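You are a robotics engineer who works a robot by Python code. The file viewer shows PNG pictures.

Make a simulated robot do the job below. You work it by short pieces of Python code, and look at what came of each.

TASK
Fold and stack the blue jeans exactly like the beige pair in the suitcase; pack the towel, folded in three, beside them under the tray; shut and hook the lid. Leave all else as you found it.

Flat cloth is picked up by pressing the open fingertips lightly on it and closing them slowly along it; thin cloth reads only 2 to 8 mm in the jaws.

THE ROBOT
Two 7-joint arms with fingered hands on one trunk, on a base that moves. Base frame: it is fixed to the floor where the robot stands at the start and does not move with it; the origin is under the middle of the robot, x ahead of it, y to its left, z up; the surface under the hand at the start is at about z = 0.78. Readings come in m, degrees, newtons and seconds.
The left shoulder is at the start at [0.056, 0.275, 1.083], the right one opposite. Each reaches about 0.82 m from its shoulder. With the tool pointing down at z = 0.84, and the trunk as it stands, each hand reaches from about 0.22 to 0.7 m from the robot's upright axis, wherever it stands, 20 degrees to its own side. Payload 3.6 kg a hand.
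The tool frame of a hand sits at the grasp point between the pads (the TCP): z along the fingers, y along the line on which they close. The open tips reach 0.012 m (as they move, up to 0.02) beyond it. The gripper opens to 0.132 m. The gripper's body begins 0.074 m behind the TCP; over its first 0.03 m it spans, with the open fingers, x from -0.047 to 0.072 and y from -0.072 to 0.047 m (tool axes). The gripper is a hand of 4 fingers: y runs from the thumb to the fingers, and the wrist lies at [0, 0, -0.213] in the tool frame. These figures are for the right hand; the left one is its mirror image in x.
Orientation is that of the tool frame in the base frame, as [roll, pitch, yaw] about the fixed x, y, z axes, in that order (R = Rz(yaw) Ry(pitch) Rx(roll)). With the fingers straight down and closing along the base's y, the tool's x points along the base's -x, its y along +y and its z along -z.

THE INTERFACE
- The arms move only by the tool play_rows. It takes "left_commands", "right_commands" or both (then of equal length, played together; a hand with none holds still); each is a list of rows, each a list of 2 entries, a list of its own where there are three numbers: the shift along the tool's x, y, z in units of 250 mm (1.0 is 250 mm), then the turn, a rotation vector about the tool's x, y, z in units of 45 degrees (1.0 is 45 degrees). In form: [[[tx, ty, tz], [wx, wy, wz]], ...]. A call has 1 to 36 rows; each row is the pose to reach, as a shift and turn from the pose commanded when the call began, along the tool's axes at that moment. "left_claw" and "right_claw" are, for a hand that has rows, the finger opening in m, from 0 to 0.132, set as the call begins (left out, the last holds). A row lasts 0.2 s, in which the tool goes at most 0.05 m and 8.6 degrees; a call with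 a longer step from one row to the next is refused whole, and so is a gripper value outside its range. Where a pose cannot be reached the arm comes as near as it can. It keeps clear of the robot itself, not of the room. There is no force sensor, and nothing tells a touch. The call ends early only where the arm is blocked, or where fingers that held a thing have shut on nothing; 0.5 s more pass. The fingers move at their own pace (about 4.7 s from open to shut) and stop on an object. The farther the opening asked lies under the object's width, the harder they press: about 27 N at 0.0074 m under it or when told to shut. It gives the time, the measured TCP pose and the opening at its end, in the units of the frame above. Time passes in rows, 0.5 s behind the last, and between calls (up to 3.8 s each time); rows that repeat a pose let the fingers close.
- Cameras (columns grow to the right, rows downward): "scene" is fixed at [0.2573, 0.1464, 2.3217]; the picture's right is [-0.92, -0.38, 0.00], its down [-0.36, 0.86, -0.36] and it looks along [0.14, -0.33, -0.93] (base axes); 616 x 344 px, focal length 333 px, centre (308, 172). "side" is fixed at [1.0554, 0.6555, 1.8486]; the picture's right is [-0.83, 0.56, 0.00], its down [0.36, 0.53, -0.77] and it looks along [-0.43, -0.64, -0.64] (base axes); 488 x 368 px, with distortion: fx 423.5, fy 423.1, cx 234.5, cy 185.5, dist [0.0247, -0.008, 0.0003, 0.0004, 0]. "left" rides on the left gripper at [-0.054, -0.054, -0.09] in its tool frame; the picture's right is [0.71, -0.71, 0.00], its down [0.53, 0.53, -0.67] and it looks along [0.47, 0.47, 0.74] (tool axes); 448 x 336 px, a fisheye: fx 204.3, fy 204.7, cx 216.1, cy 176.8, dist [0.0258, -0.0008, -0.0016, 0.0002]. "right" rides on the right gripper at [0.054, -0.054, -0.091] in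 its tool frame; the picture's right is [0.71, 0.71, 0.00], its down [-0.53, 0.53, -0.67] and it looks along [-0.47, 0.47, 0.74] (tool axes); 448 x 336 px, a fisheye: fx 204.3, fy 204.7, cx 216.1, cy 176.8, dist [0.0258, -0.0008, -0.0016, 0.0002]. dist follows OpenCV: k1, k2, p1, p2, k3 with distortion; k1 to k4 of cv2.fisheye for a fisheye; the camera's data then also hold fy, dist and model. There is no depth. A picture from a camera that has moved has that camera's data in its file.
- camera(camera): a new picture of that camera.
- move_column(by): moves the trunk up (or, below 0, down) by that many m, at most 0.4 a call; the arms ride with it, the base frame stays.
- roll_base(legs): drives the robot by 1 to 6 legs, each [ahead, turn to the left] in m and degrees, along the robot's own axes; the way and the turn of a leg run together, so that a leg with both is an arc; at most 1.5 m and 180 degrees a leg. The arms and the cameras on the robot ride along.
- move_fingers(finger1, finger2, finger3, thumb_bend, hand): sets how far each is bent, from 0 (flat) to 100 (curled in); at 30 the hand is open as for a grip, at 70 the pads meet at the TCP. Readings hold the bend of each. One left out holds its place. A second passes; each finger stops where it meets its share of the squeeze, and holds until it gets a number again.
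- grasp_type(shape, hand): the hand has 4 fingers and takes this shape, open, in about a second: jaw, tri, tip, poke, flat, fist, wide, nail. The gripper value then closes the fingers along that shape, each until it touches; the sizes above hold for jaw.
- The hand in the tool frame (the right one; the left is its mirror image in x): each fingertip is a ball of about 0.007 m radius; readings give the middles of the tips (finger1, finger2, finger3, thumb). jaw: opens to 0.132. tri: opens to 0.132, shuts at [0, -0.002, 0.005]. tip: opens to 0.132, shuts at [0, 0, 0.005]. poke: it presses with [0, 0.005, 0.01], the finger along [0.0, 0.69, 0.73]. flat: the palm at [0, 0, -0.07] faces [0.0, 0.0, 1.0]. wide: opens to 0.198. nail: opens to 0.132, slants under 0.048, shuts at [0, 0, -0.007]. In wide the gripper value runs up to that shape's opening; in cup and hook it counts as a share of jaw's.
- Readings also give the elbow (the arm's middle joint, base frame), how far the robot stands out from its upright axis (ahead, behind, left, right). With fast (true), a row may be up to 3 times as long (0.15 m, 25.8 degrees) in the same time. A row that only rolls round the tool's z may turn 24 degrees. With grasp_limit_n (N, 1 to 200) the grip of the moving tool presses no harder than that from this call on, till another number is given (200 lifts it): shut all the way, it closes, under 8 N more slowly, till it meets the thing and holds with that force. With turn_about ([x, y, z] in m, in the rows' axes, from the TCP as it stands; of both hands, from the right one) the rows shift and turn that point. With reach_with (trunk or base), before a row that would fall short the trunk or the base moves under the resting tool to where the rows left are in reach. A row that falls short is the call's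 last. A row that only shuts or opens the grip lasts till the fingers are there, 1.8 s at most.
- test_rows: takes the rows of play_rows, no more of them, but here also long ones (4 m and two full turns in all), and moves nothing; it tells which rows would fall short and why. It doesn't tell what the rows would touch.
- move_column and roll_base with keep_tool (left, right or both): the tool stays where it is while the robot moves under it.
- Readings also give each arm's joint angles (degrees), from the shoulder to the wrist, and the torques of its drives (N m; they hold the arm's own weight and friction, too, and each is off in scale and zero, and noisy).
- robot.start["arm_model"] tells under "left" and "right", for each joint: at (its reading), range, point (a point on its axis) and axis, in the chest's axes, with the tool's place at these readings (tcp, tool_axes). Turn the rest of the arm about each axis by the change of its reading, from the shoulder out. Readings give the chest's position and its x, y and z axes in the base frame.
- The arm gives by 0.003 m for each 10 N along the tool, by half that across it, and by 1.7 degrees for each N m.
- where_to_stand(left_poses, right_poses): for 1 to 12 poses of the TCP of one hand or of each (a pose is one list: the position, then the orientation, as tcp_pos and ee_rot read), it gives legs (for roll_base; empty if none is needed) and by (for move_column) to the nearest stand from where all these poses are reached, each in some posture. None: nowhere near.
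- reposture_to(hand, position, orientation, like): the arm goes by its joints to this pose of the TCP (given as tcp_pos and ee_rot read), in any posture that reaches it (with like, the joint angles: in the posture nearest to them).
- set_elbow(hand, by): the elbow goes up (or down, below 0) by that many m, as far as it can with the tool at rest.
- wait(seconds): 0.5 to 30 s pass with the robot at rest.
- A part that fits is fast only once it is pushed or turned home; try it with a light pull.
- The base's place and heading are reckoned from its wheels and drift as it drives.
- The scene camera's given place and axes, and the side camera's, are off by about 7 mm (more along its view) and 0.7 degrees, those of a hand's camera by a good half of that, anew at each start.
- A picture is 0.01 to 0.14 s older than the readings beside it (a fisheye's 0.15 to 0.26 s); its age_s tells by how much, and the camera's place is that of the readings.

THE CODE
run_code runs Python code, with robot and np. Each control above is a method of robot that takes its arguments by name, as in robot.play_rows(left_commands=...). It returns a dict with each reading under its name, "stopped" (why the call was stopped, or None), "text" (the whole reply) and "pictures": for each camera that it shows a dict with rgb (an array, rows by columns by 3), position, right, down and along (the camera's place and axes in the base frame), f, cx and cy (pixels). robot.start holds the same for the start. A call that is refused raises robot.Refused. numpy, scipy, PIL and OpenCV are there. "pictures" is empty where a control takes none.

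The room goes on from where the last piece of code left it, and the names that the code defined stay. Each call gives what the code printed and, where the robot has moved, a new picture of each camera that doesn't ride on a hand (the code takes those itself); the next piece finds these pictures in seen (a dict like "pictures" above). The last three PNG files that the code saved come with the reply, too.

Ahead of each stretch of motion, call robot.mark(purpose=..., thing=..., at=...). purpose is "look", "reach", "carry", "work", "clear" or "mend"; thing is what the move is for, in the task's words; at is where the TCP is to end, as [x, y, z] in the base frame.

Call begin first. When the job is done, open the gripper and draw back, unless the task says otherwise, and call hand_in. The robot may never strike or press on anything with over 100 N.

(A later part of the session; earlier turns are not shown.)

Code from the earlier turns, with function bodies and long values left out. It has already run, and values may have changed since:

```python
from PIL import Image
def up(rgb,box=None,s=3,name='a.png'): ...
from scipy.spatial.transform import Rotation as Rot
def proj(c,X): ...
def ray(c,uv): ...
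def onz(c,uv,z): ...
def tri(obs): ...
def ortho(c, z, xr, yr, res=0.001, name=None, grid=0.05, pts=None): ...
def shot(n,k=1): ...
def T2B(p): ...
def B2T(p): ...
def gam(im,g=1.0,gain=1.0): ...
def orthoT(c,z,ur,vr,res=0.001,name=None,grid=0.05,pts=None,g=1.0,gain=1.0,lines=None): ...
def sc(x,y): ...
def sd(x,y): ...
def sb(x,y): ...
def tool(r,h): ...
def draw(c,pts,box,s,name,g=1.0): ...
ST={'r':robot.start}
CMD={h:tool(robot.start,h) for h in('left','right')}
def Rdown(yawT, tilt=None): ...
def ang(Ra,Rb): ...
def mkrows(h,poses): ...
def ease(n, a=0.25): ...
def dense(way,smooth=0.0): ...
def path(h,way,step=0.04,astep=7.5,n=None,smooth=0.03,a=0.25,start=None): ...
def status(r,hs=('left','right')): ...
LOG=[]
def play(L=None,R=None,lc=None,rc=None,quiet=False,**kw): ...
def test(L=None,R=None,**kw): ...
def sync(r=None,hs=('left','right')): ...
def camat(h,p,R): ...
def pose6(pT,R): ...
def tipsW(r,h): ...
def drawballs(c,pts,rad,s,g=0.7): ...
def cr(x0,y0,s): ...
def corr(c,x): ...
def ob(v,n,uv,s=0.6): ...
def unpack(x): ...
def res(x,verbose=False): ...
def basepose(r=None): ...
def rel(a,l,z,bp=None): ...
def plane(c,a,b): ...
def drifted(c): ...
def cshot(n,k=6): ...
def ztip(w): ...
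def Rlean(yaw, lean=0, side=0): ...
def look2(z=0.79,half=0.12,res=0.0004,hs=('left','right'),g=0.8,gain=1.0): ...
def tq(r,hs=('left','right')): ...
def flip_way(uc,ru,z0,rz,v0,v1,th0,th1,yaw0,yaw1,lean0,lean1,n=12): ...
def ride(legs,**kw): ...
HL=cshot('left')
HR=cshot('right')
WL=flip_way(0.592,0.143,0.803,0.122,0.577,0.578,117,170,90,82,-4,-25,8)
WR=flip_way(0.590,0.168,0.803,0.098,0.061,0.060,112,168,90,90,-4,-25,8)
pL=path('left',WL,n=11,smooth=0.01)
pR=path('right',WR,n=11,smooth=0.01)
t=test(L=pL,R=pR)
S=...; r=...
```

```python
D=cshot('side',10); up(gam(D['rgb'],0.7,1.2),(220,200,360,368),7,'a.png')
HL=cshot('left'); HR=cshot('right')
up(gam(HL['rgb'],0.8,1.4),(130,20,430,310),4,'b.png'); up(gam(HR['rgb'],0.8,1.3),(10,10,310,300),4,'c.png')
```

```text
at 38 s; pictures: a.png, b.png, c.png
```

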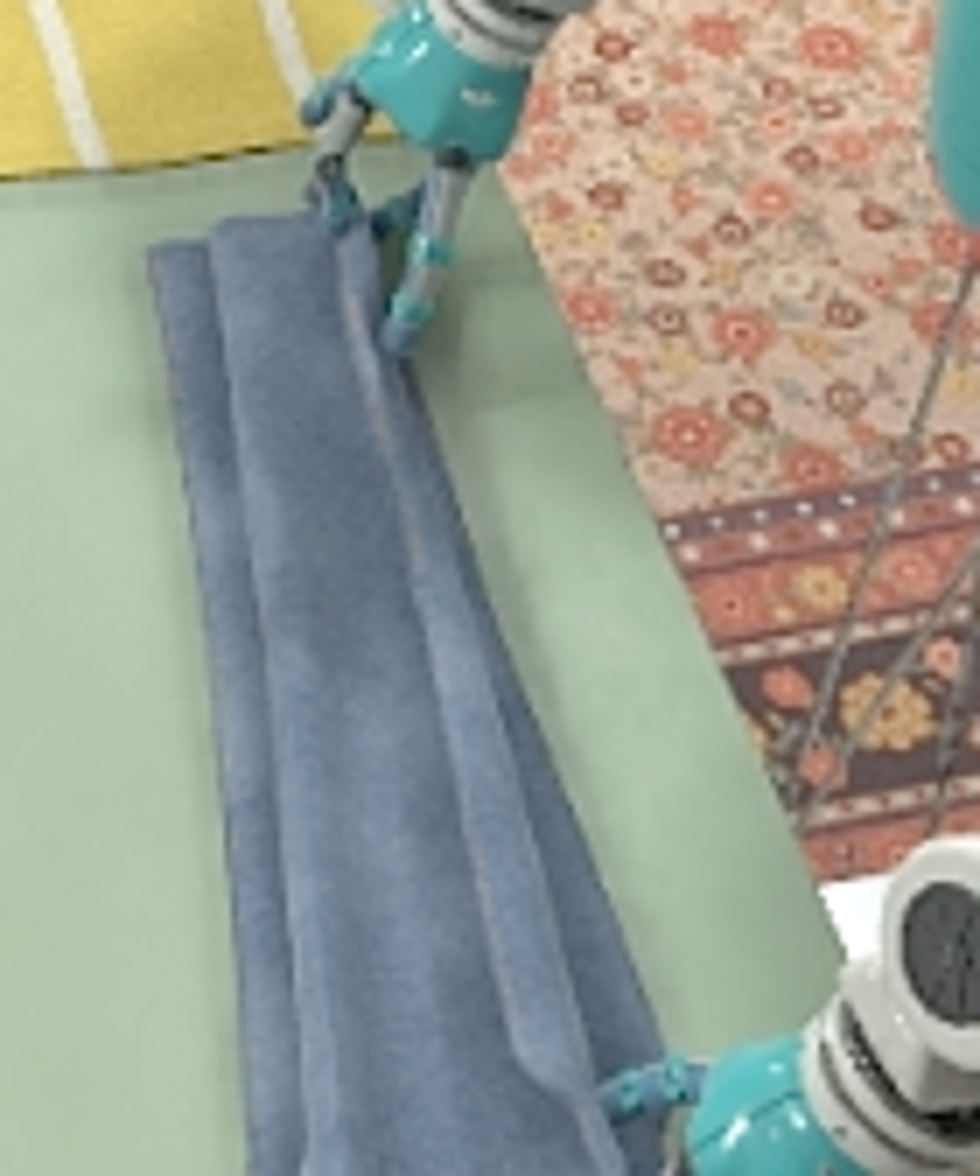

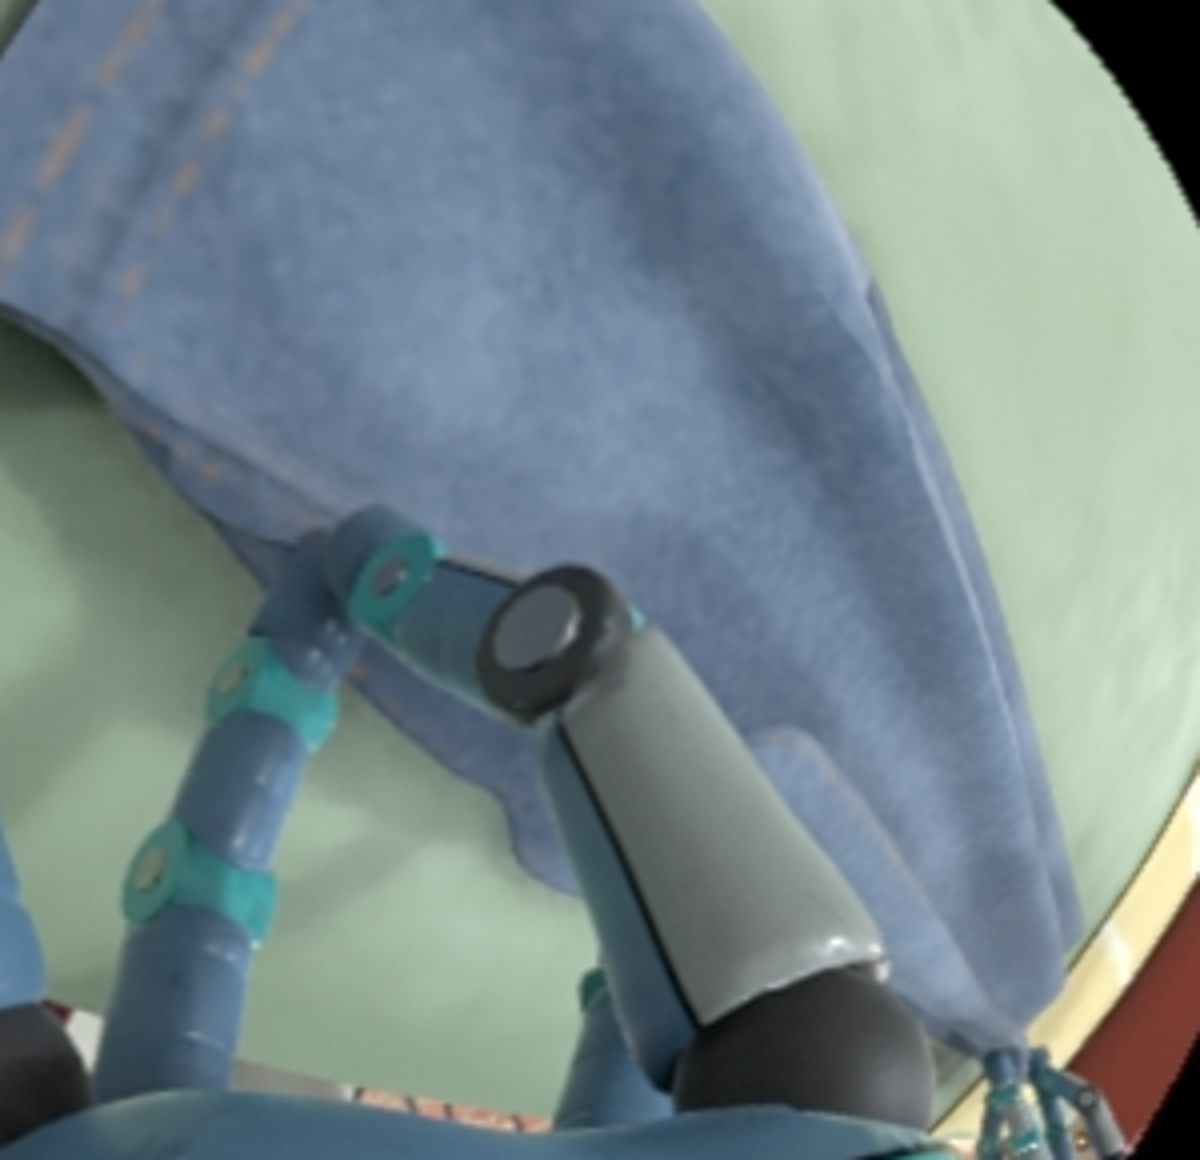

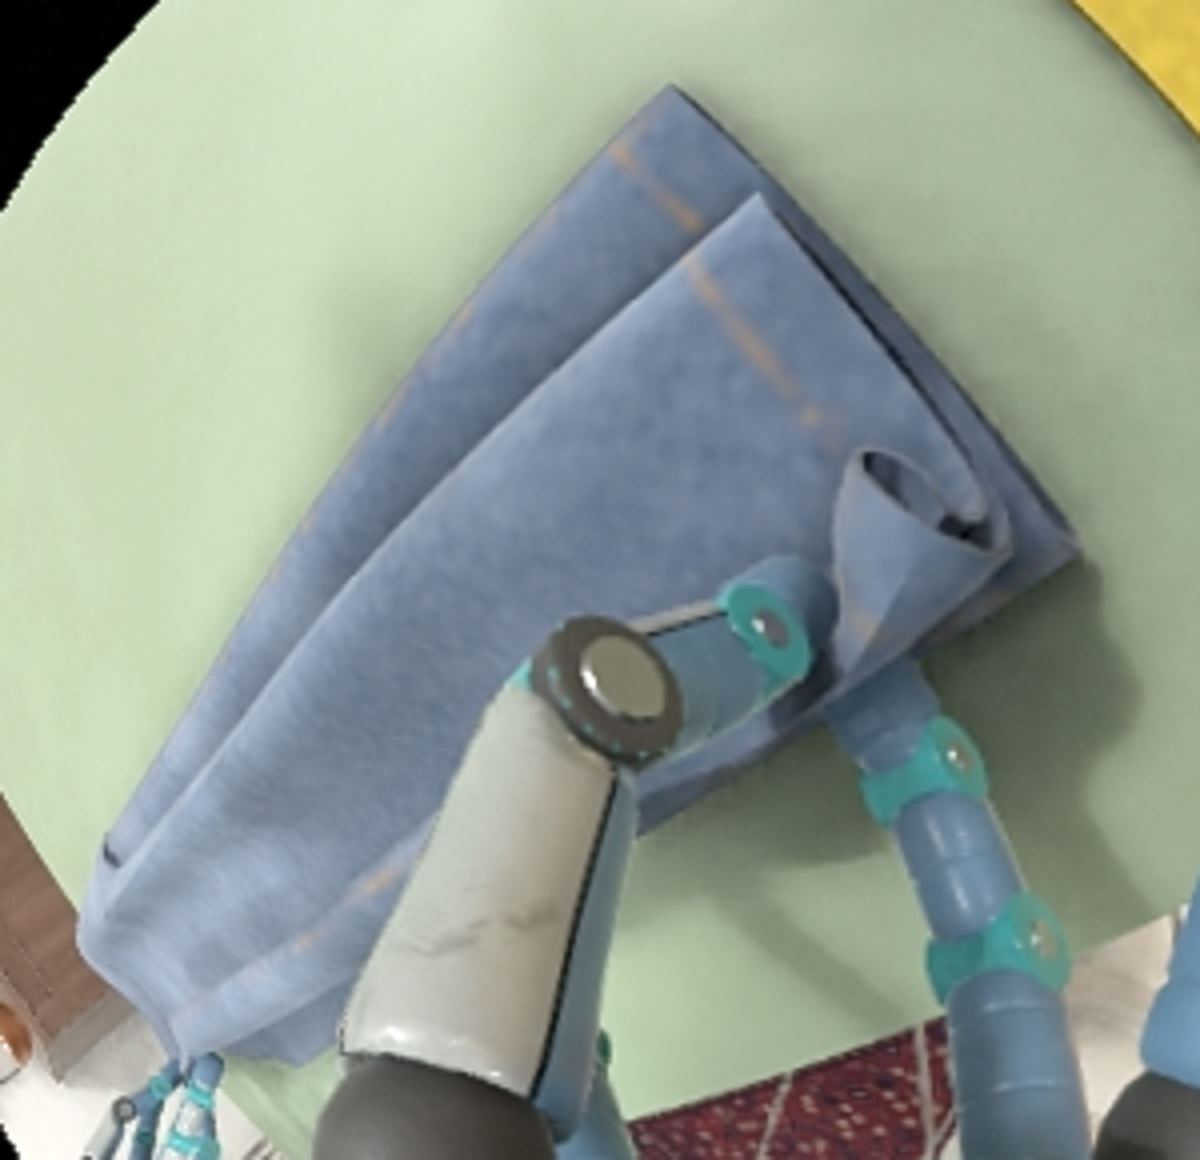

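```python
robot.mark(purpose='mend',thing='blue jeans, top leg laid true on the lower leg',at=T2B([0.447,0.06,0.814]).tolist())
WL=[(T2B([u,0.576,z]),Rlean(y,l)) for u,z,y,l in[(0.48,0.875,84,-20),(0.535,0.915,86,-15),(0.58,0.928,88,-12)]]
WR=[(T2B([u,0.061,z]),Rlean(90,l)) for u,z,l in[(0.445,0.862,-20),(0.49,0.888,-15),(0.535,0.888,-12)]]
pL=path('left',WL,n=8,smooth=0.015); pR=path('right',WR,n=8,smooth=0.015)
WL2=[(T2B([u,0.574,z]),Rlean(y,l)) for u,z,y,l in[(0.565,0.918,87,-14),(0.52,0.897,86,-19),(0.478,0.855,84,-24),(0.460,0.814,82,-28)]]
WR2=[(T2B([u,0.062,z]),Rlean(90,l)) for u,z,l in[(0.517,0.868,-14),(0.484,0.855,-19),(0.458,0.835,-24),(0.445,0.813,-28)]]
pL+=path('left',WL2,n=10,smooth=0.01,start=pL[-1]); pR+=path('right',WR2,n=10,smooth=0.01,start=pR[-1])
t=test(L=pL,R=pR)
if 'every row is in reach' in t['text']:
    r=play(L=pL,R=pR); tq(r); look2(z=0.80)
    S=cshot('scene'); orthoT(S,0.795,(0.28,0.72),(-0.1,0.75),0.0007,'c.png',0.05)
```

```text
every row is in reach
left fingertips at the last pose, as now bent (base frame): [[0.674, 0.433, 0.815], [0.635, 0.369, 0.805], [0.603, 0.3, 0.805], [0.641, 0.366, 0.809]]
right fingertips at the last pose, as now bent (base frame): [[0.408, -0.174, 0.81], [0.431, -0.102, 0.806], [0.464, -0.034, 0.81], [0.442, -0.107, 0.81]]
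left T [0.4582 0.5757 0.8136] err [-1.8  1.7 -0.4] rot err 0.5 w 0.0 elbT [0.254 0.829 1.084] q [68.6, 79.4, -77.4, 138.6, -130.1, 71.3, 76.7]
right T [0.4423 0.0627 0.8134] err [-2.7  0.7  0.4] rot err 0.5 w 0.0 elbT [ 0.29  -0.231  1.03 ] q [63.0, 65.7, -69.0, 139.9, -132.7, 84.2, 89.3]
t 42.6 stopped None base [0.1372, 0.2513, -21.8] chest [0.162, 0.2497, 1.0629]
left tq [11.81, 5.37, 5.55, 2.82, -0.31, 0.34, 0.18] tips [[-0.0756, 0.0001, 0.0037], [0.0003, 0.0082, 0.0082], [0.0765, -0.0002, 0.0039], [0.0001, -0.0003, 0.0052]] bend [28.0, 67.0, 27.0, 70.0]
right tq [10.45, 4.71, 4.43, 0.87, -0.29, 0.09, 0.0] tips [[0.076, -0.0003, 0.0049], [-0.0006, 0.0064, 0.0046], [-0.0761, 0.0003, 0.0037], [0.0005, -0.0063, 0.0074]] bend [28.0, 70.0, 27.0, 70.0]
at 43 s; pictures: scene, side, a.png, b.png, c.png
```

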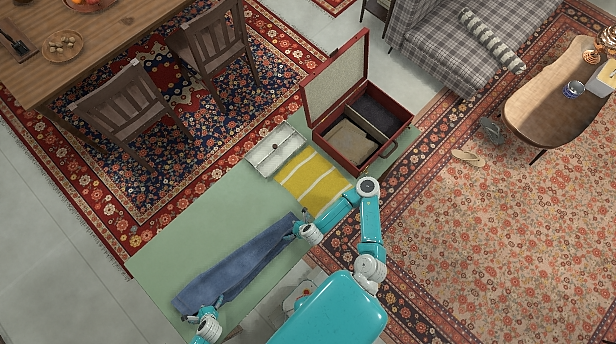

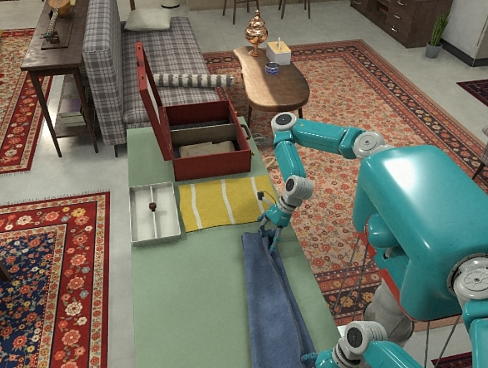

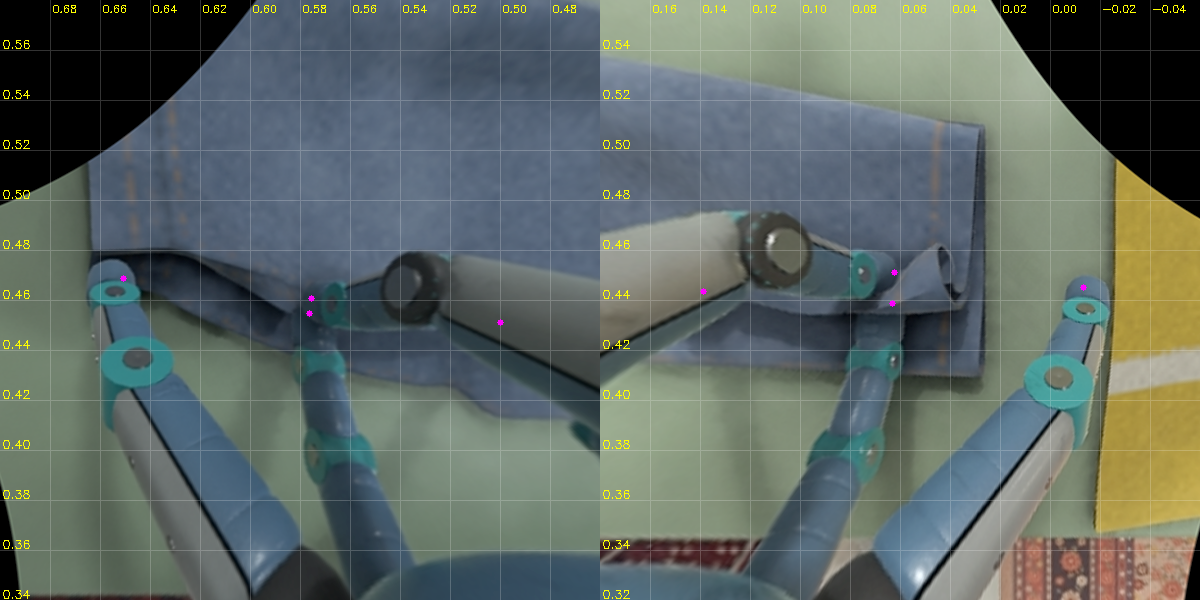

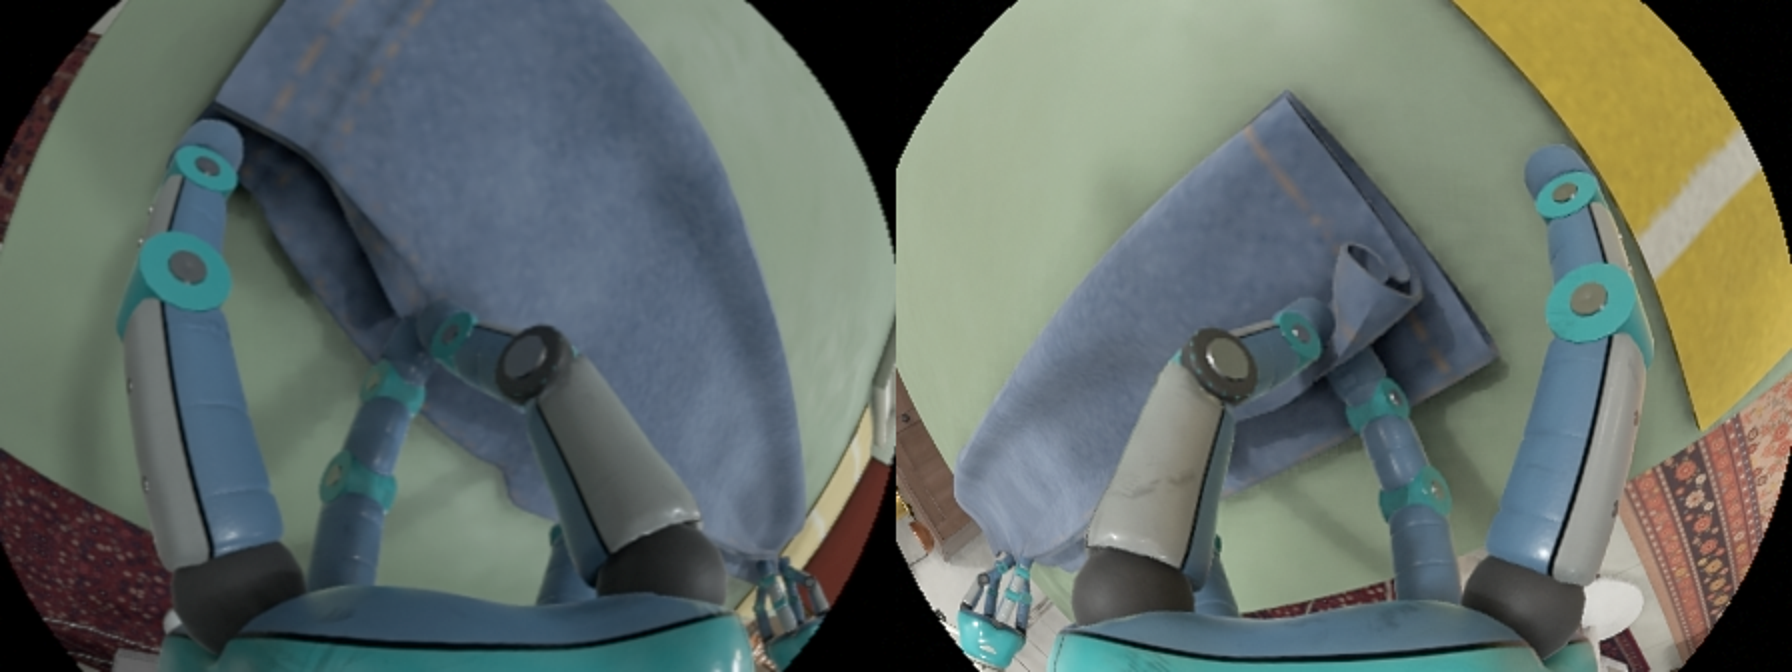

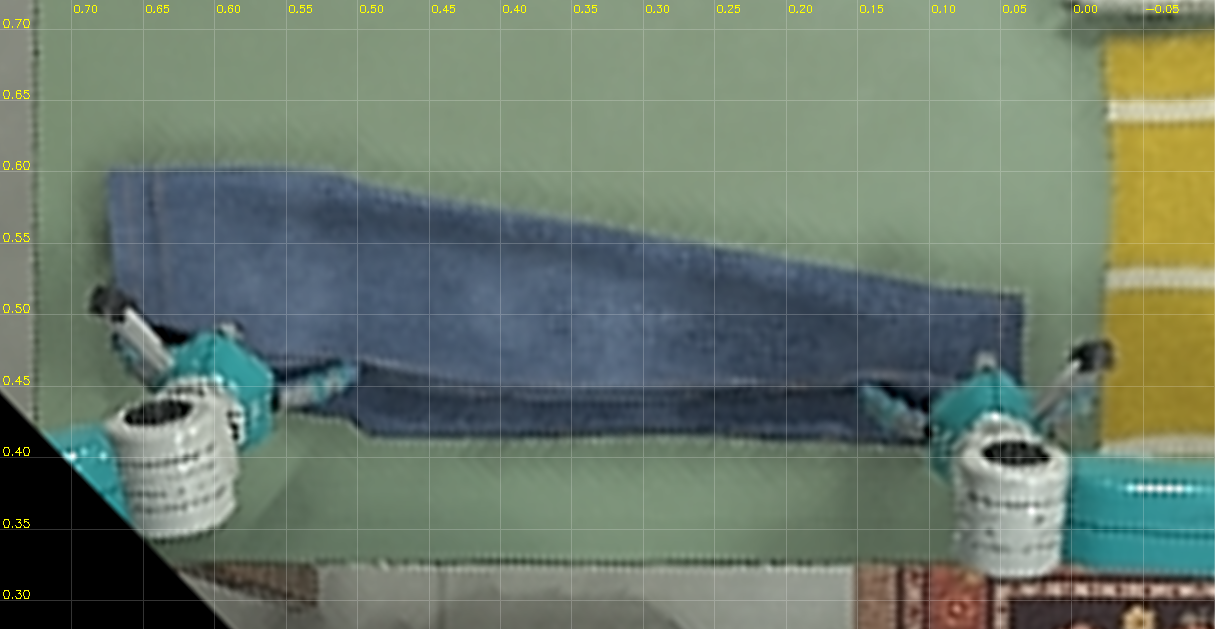

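```python
robot.mark(purpose='clear',thing='blue jeans',at=T2B([0.46,0.05,0.87]).tolist())
WL=[(T2B([0.459,0.574,0.815]),Rlean(82,-27)),(T2B([0.457,0.574,0.816]),Rlean(82,-26)),(T2B([0.453,0.574,0.817]),Rlean(82,-24)),(T2B([0.447,0.574,0.818]),Rlean(82,-22)),(T2B([0.439,0.574,0.818]),Rlean(82,-19)),(T2B([0.428,0.574,0.819]),Rlean(82,-16)),(T2B([0.415,0.574,0.821]),Rlean(82,-12)),(T2B([0.402,0.574,0.826]),Rlean(82,-8))]
WR=[(T2B([0.444,0.062,0.814]),Rlean(90,-27)),(T2B([0.442,0.062,0.815]),Rlean(90,-26)),(T2B([0.438,0.062,0.816]),Rlean(90,-24)),(T2B([0.431,0.062,0.817]),Rlean(90,-21)),(T2B([0.421,0.062,0.817]),Rlean(90,-18)),(T2B([0.408,0.062,0.818]),Rlean(90,-14)),(T2B([0.395,0.062,0.820]),Rlean(90,-10)),(T2B([0.383,0.062,0.826]),Rlean(90,-6))]
pL=WL+path('left',[(T2B([0.41,0.59,0.875]),Rlean(65,-3)),(T2B([0.535,0.665,0.875]),Rlean(0))],n=13,start=WL[-1],a=0.15)
pR=WR+path('right',[(T2B([0.39,0.058,0.875]),Rlean(110,-2)),(T2B([0.46,0.04,0.875]),Rlean(180))],n=13,start=WR[-1],a=0.15)
print(max(ang(a[1],b[1]) for a,b in zip(pR[:-1],pR[1:])),max(ang(a[1],b[1]) for a,b in zip(pL[:-1],pL[1:])))
t=test(L=pL,R=pR)
```

```text
7.526709304430287 6.890677577777531
every row is in reach
left fingertips at the last pose, as now bent (base frame): [[0.81, 0.398, 0.871], [0.743, 0.433, 0.867], [0.669, 0.453, 0.871], [0.74, 0.425, 0.87]]
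right fingertips at the last pose, as now bent (base frame): [[0.51, -0.158, 0.871], [0.438, -0.136, 0.87], [0.37, -0.102, 0.871], [0.443, -0.123, 0.868]]
at 43 s; pictures: scene, side
```

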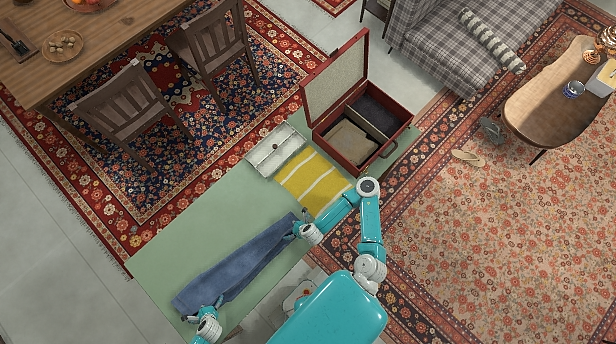

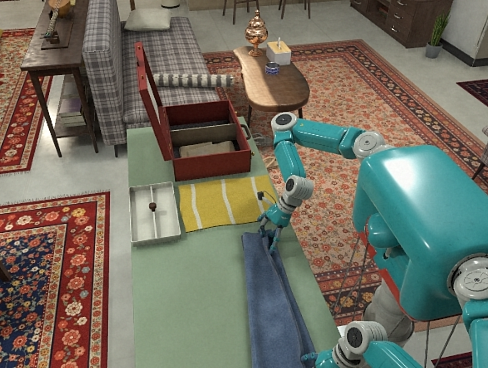

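```python
pL=WL+[(T2B([0.398,0.574,0.84]),Rlean(80,-5)),(T2B([0.40,0.575,0.85]),Rlean(78,-4))]
pR=WR+[(T2B([0.379,0.062,0.84]),Rlean(92,-4)),(T2B([0.381,0.061,0.85]),Rlean(94,-3))]
r=play(L=pL,R=pR,lc=0.05,rc=0.05); tq(r); look2(z=0.795)
S=cshot('scene'); orthoT(S,0.795,(0.28,0.72),(-0.1,0.75),0.0007,'c.png',0.05)
```

```text
left T [0.3976 0.5767 0.8498] err [-2.4  1.7 -0.2] rot err 0.2 w 0.0504 elbT [0.252 0.827 1.121] q [78.7, 82.4, -75.2, 135.8, -92.7, 77.9, 59.9]
right T [0.3785 0.062  0.8507] err [-2.5  1.   0.7] rot err 0.2 w 0.0498 elbT [ 0.295 -0.23   1.068] q [70.7, 68.2, -62.6, 137.3, -95.0, 88.4, 79.6]
t 45.1 stopped None base [0.1373, 0.2513, -21.8] chest [0.1625, 0.2494, 1.0618]
left tq [13.14, 3.52, 5.39, 1.08, -0.05, 0.32, 0.19] tips [[-0.0951, -0.0003, -0.0099], [0.0, 0.0313, 0.0043], [0.0917, -0.0006, -0.0055], [0.0007, -0.0324, 0.0051]] bend [5.0, 55.0, 9.0, 55.0]
right tq [10.47, 4.2, 4.55, -0.27, -0.14, -0.02, 0.03] tips [[0.0957, 0.0002, -0.0075], [0.0003, 0.0316, 0.0048], [-0.0967, -0.0001, -0.0096], [-0.0001, -0.0318, 0.0055]] bend [6.0, 55.0, 4.0, 55.0]
at 45 s; pictures: scene, side, a.png, b.png, c.png
```

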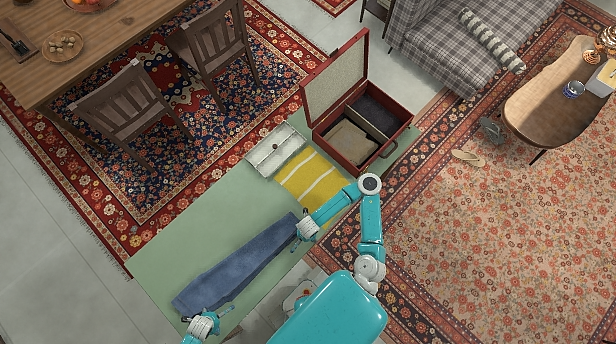

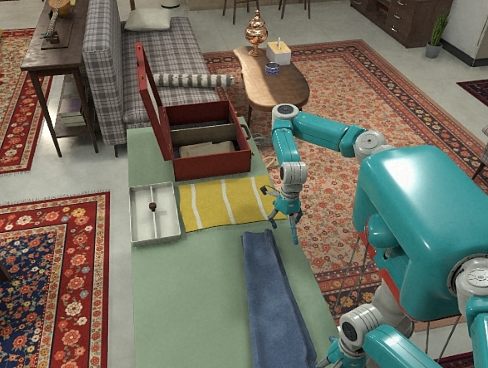

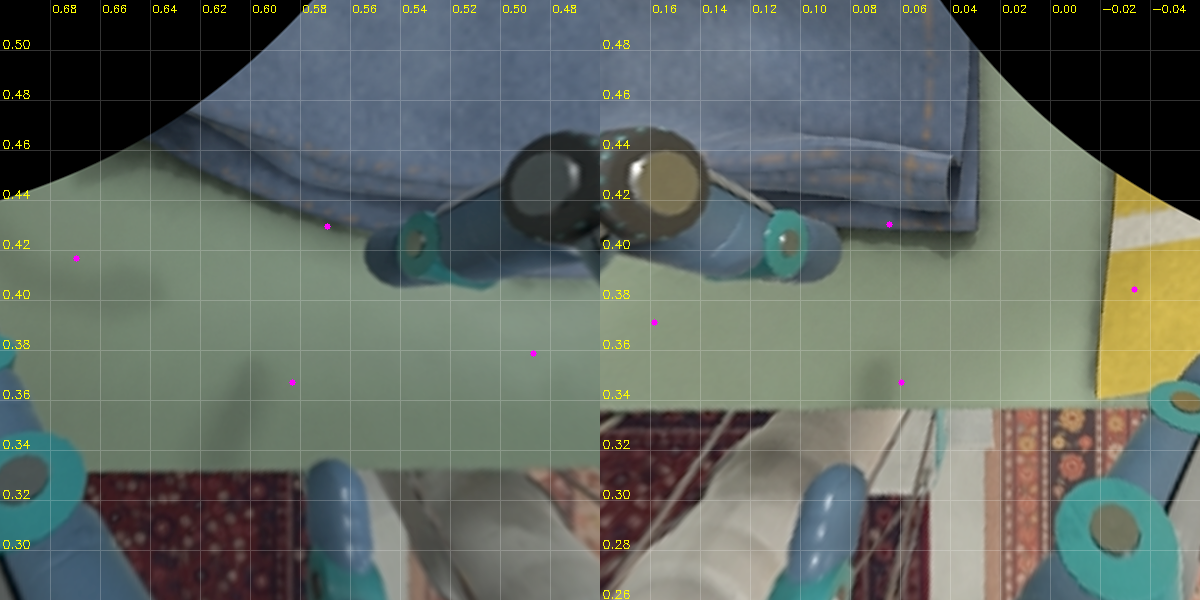

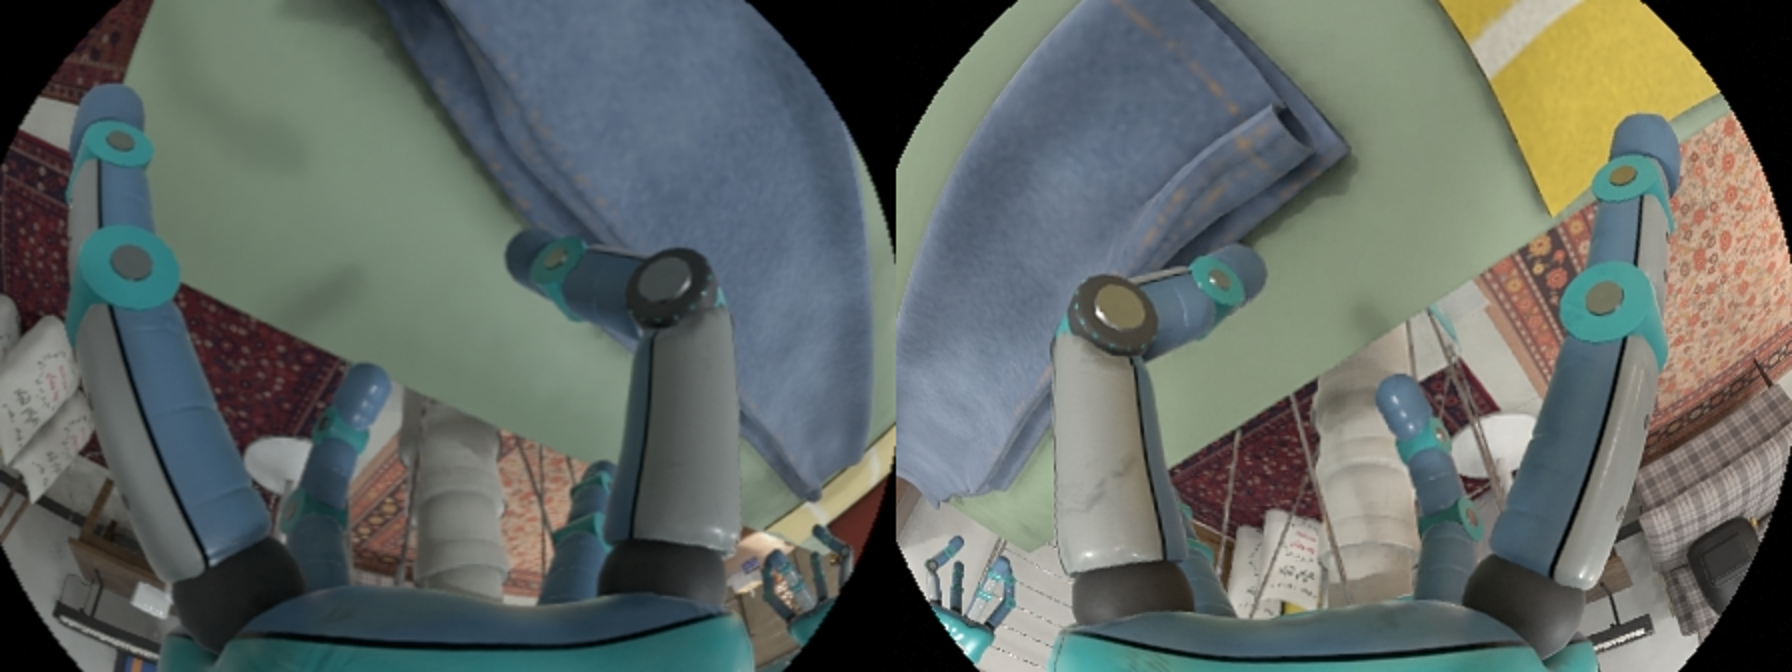

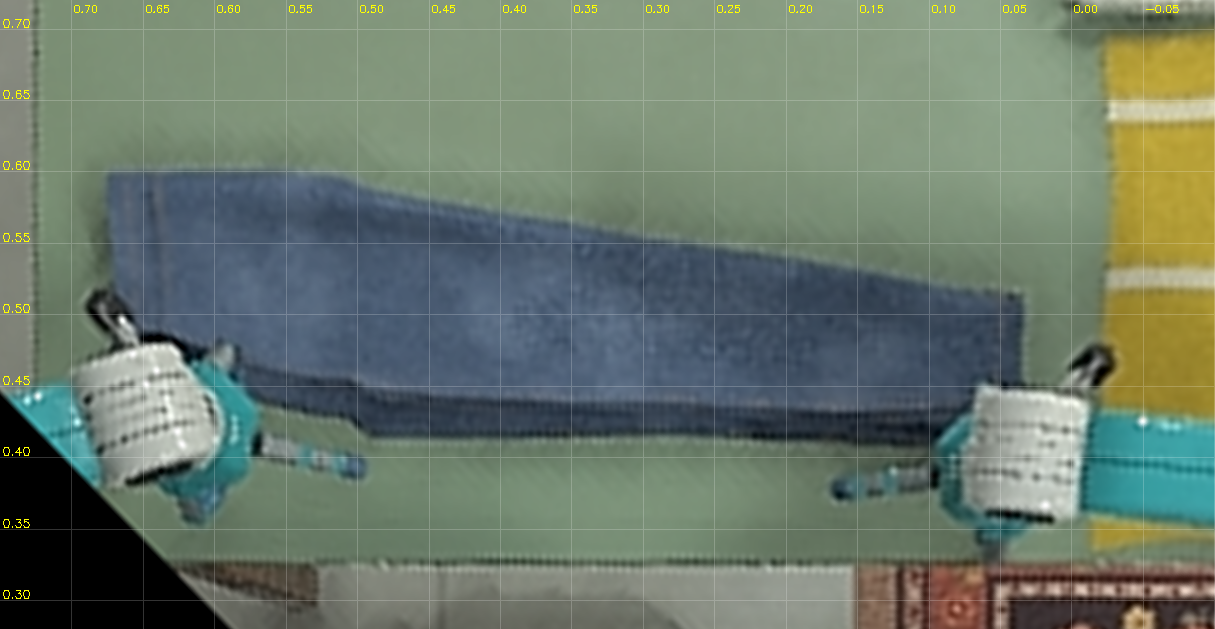

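```python
D=cshot('side',10); up(gam(D['rgb'],0.8,1.3),(225,215,345,368),7,'a.png')
HL=cshot('left'); HR=cshot('right')
a=orthoT(HL,0.805,(0.38,0.64),(0.25,0.70),0.0006,None,0.02,g=0.9,gain=1.5); b=orthoT(HR,0.805,(0.38,0.64),(0.0,0.45),0.0006,None,0.02,g=0.9,gain=1.3)
Image.fromarray(np.hstack([a,b])).save('b.png')
orthoT(D,0.805,(0.38,0.64),(0.0,0.70),0.0005,'c.png',0.02,g=0.9,gain=1.3)
print(B2T(HL['position']),B2T(HR['position']),B2T(D['position']),B2T(S['position']))
```

```text
[0.4476 0.6173 0.9412] [0.4306 0.012  0.9404] [0.7433 0.9985 1.8432] [0.1854 0.2418 2.3301]
at 45 s; pictures: a.png, b.png, c.png
```

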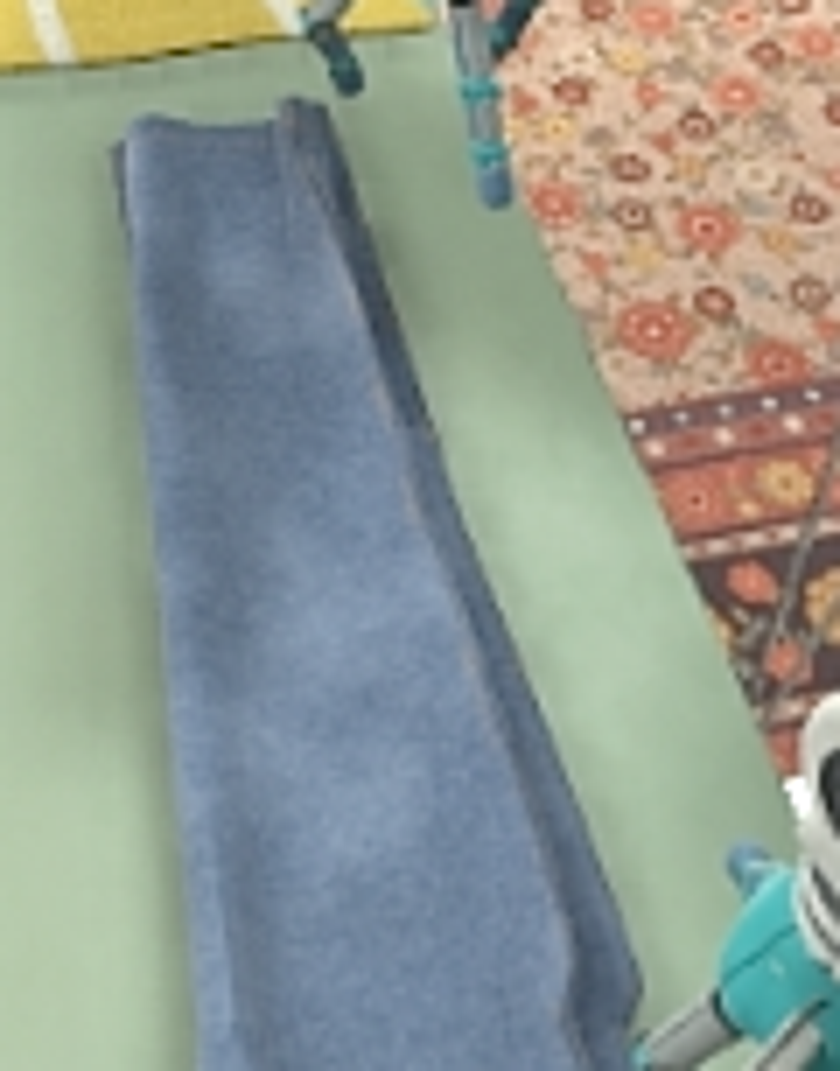

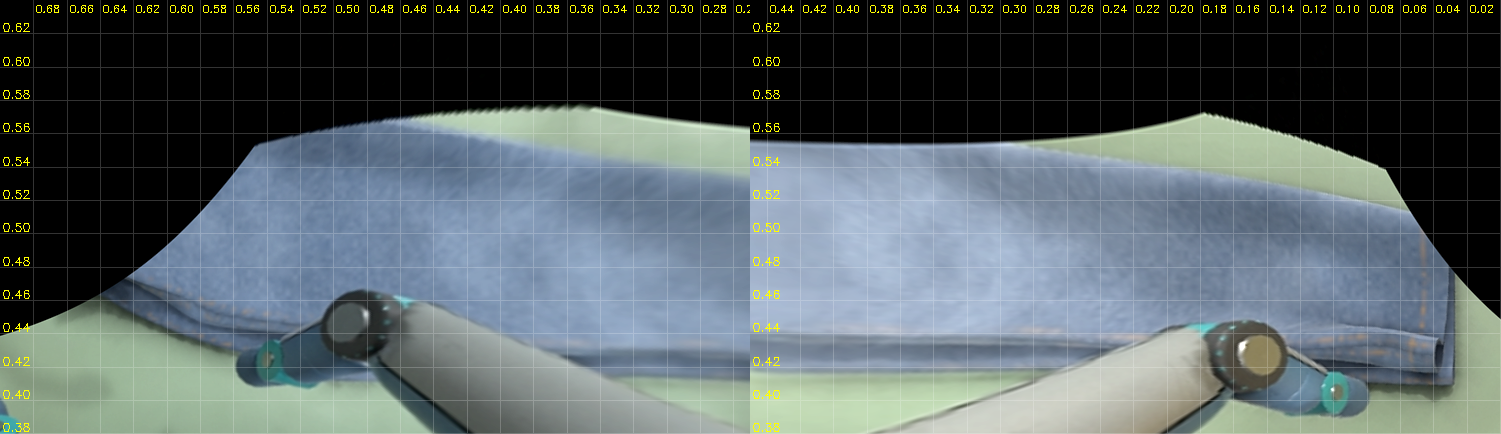

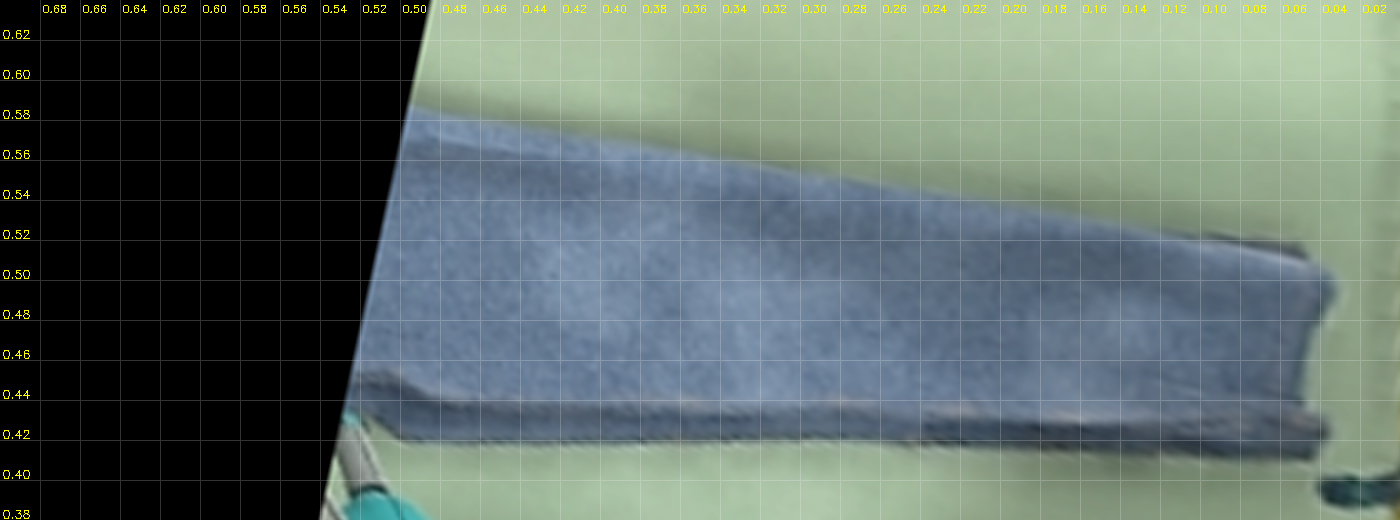

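```python
RhR=Rlean(180,0,-7); RwL=Rlean(0,0,7)
print(B2T(RhR[:,1]),B2T(RhR[:,2]),B2T(RwL[:,1]),B2T(RwL[:,2]))
robot.mark(purpose='reach',thing='blue jeans, hems and waistband',at=T2B([0.464,0.048,0.80]).tolist())
pL=path('left',[(T2B([0.45,0.61,0.87]),Rlean(50,-2,3)),(T2B([0.532,0.655,0.85]),RwL)],n=14,a=0.15)
pR=path('right',[(T2B([0.41,0.056,0.865]),Rlean(127,-2,-3)),(T2B([0.464,0.048,0.845]),RhR)],n=14,a=0.15)
t=test(L=pL,R=pR)
if 'every row is in reach' in t['text']:
    r=play(L=pL,R=pR,lc=0.048,rc=0.046); tq(r); look2(z=0.795)
    S=cshot('scene'); orthoT(S,0.795,(0.28,0.72),(-0.1,0.75),0.0007,'c.png',0.05)
```

```text
[-0.     -0.9925 -0.1219] [ 0.      0.1219 -0.9925] [ 0.      0.9925 -0.1219] [-0.     -0.1219 -0.9925]
every row is in reach
left fingertips at the last pose, as now bent (base frame): [[0.823, 0.383, 0.86], [0.745, 0.446, 0.841], [0.648, 0.451, 0.856], [0.722, 0.387, 0.849]]
right fingertips at the last pose, as now bent (base frame): [[0.535, -0.16, 0.853], [0.435, -0.153, 0.836], [0.356, -0.089, 0.855], [0.459, -0.094, 0.844]]
left T [0.5298 0.6568 0.8497] err [-2.2  1.8 -0.3] rot err 0.4 w 0.0486 elbT [0.269 0.817 1.103] q [75.2, 77.5, -72.2, 96.7, -79.8, 78.1, -55.0]
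right T [0.4616 0.048  0.8454] err [-2.4  0.   0.4] rot err 0.2 w 0.0451 elbT [ 0.295 -0.23   1.061] q [68.8, 67.5, -61.2, 116.9, -89.5, 82.7, -26.9]
t 48.6 stopped None base [0.1373, 0.2513, -21.8] chest [0.1621, 0.2498, 1.0632]
left tq [17.11, 5.4, 6.74, 1.19, 0.03, 0.14, 0.22] tips [[-0.0961, 0.0009, -0.0094], [-0.0003, 0.0312, 0.005], [0.0957, 0.0002, -0.0087], [0.0002, -0.0305, 0.0051]] bend [6.0, 56.0, 6.0, 55.0]
right tq [11.73, 5.65, 5.37, 0.17, 0.0, -0.12, 0.05] tips [[0.0938, 0.0007, -0.0077], [-0.0001, 0.0299, 0.0048], [-0.0915, 0.0005, -0.0063], [-0.0001, -0.0287, 0.006]] bend [6.0, 56.0, 9.0, 56.0]
at 49 s; pictures: scene, side, a.png, b.png, c.png
```

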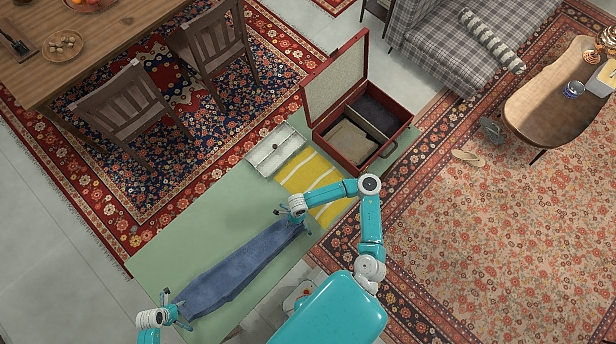

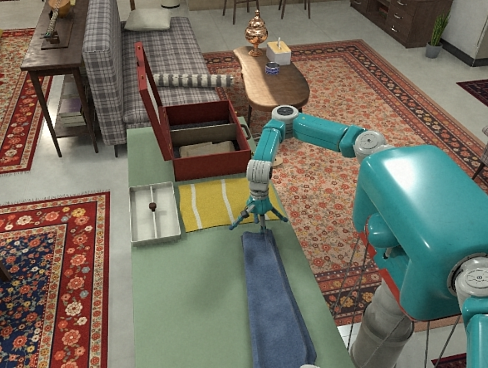

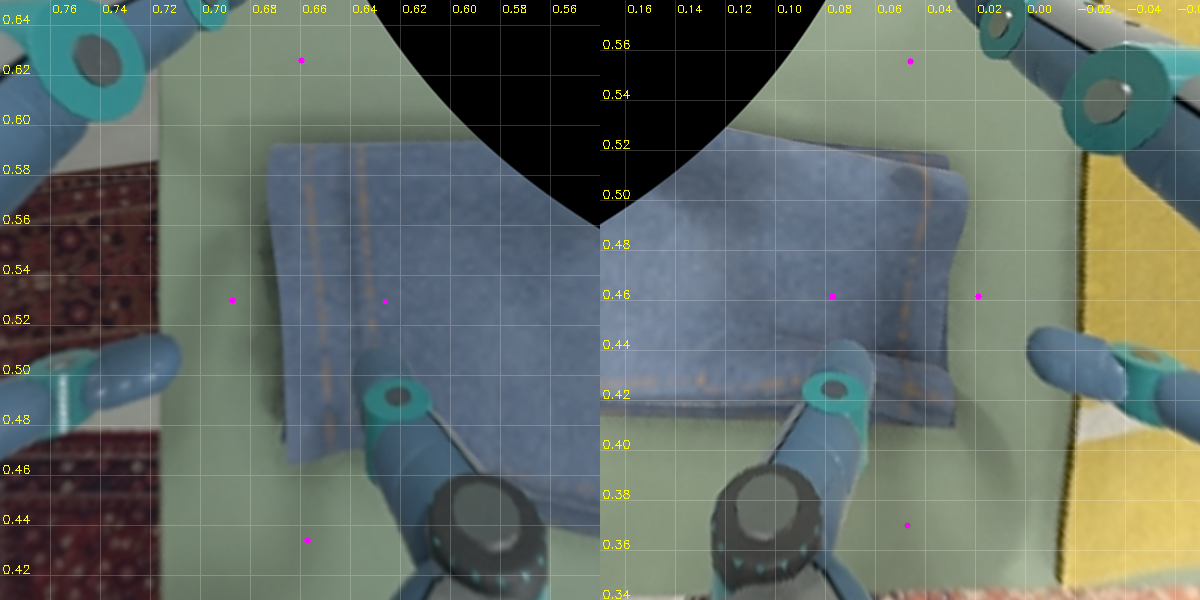

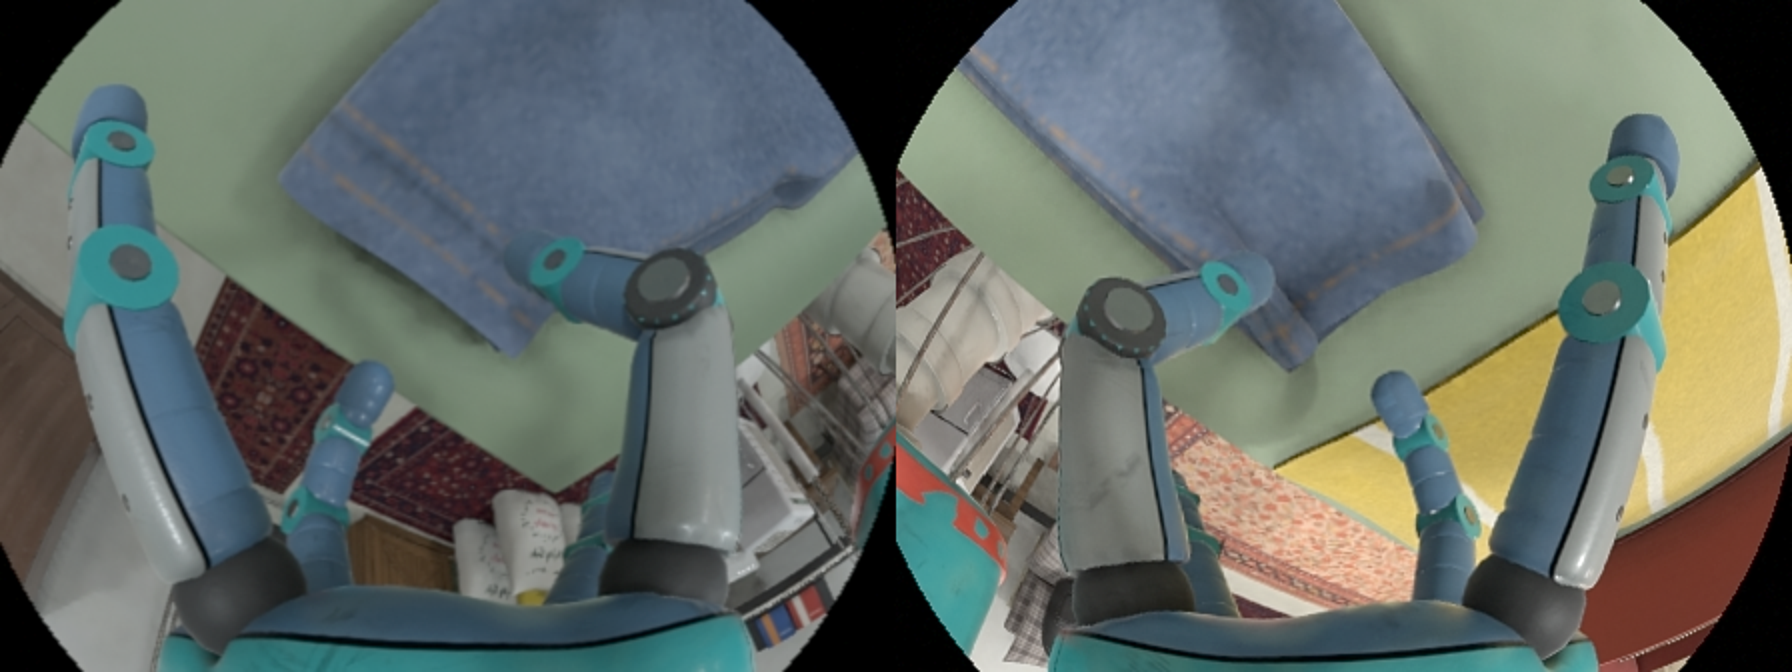

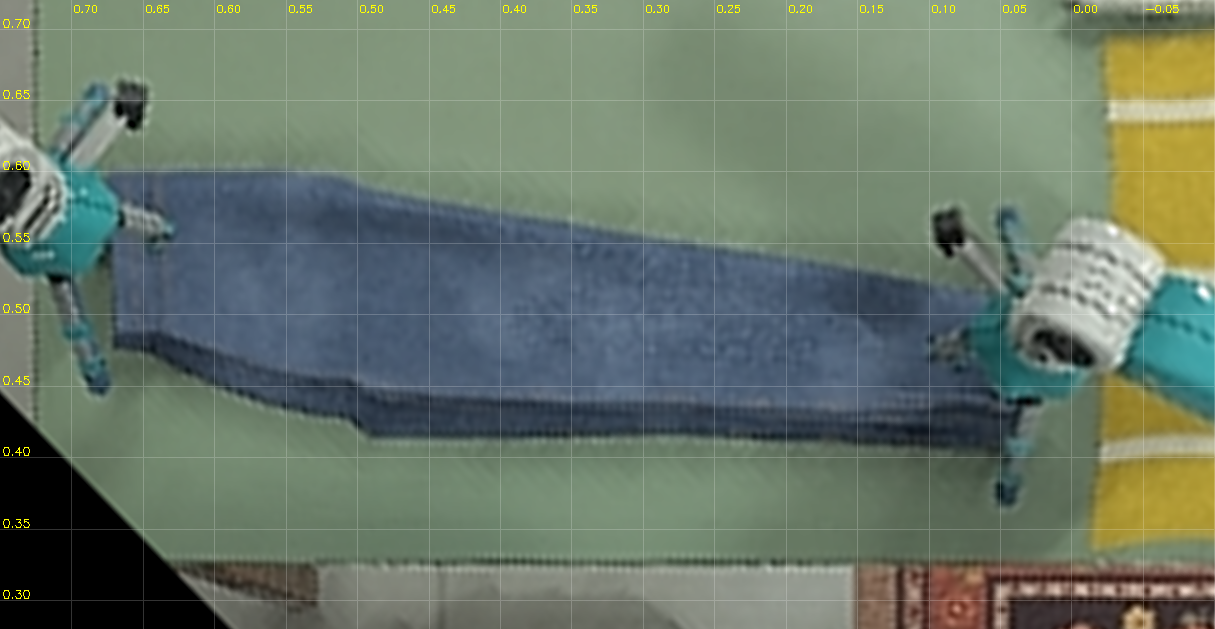

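```python
pL=path('left',[(T2B([0.532,0.651,0.7985]),RwL)],n=6); pR=path('right',[(T2B([0.465,0.048,0.798]),RhR)],n=6)
r=play(L=pL,R=pR); tq(r)
def scoop(p0,p1,R,n=8,hold=2): 
    return [(T2B(np.array(p0)+(np.array(p1)-np.array(p0))*min(1,(k+1)/n)),R) for k in range(n+hold)]
eL=r['left_tcp_pos'][2]-0.7985; eR=r['right_tcp_pos'][2]-0.798
print(eL,eR)
look2(z=0.795)
```

```text
left T [0.5296 0.6527 0.7984] err [-2.4  1.7 -0.1] rot err 0.5 w 0.0486 elbT [0.275 0.815 1.08 ] q [70.5, 74.7, -73.8, 95.6, -83.5, 72.7, -54.7]
right T [0.4623 0.0487 0.7997] err [-2.7  0.7  1.7] rot err 0.3 w 0.0455 elbT [ 0.296 -0.227  1.038] q [64.7, 65.2, -64.0, 115.4, -95.2, 78.9, -27.4]
t 50.1 stopped None base [0.1373, 0.2513, -21.8] chest [0.1619, 0.25, 1.0633]
left tq [16.34, 5.78, 6.67, 1.96, 0.01, 0.15, 0.22] tips [[-0.0961, 0.0009, -0.0094], [-0.0003, 0.0312, 0.005], [0.0957, 0.0002, -0.0087], [0.0002, -0.0305, 0.0051]] bend [6.0, 56.0, 6.0, 55.0]
right tq [11.11, 4.44, 4.53, -0.03, -0.11, -0.34, 0.0] tips [[0.0938, 0.0007, -0.0077], [-0.0001, 0.0299, 0.0048], [-0.0915, 0.0005, -0.0063], [-0.0001, -0.0287, 0.006]] bend [6.0, 56.0, 9.0, 56.0]
-9.999999999998899e-05 0.0016999999999999238
at 50 s; pictures: scene, side, a.png, b.png
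```

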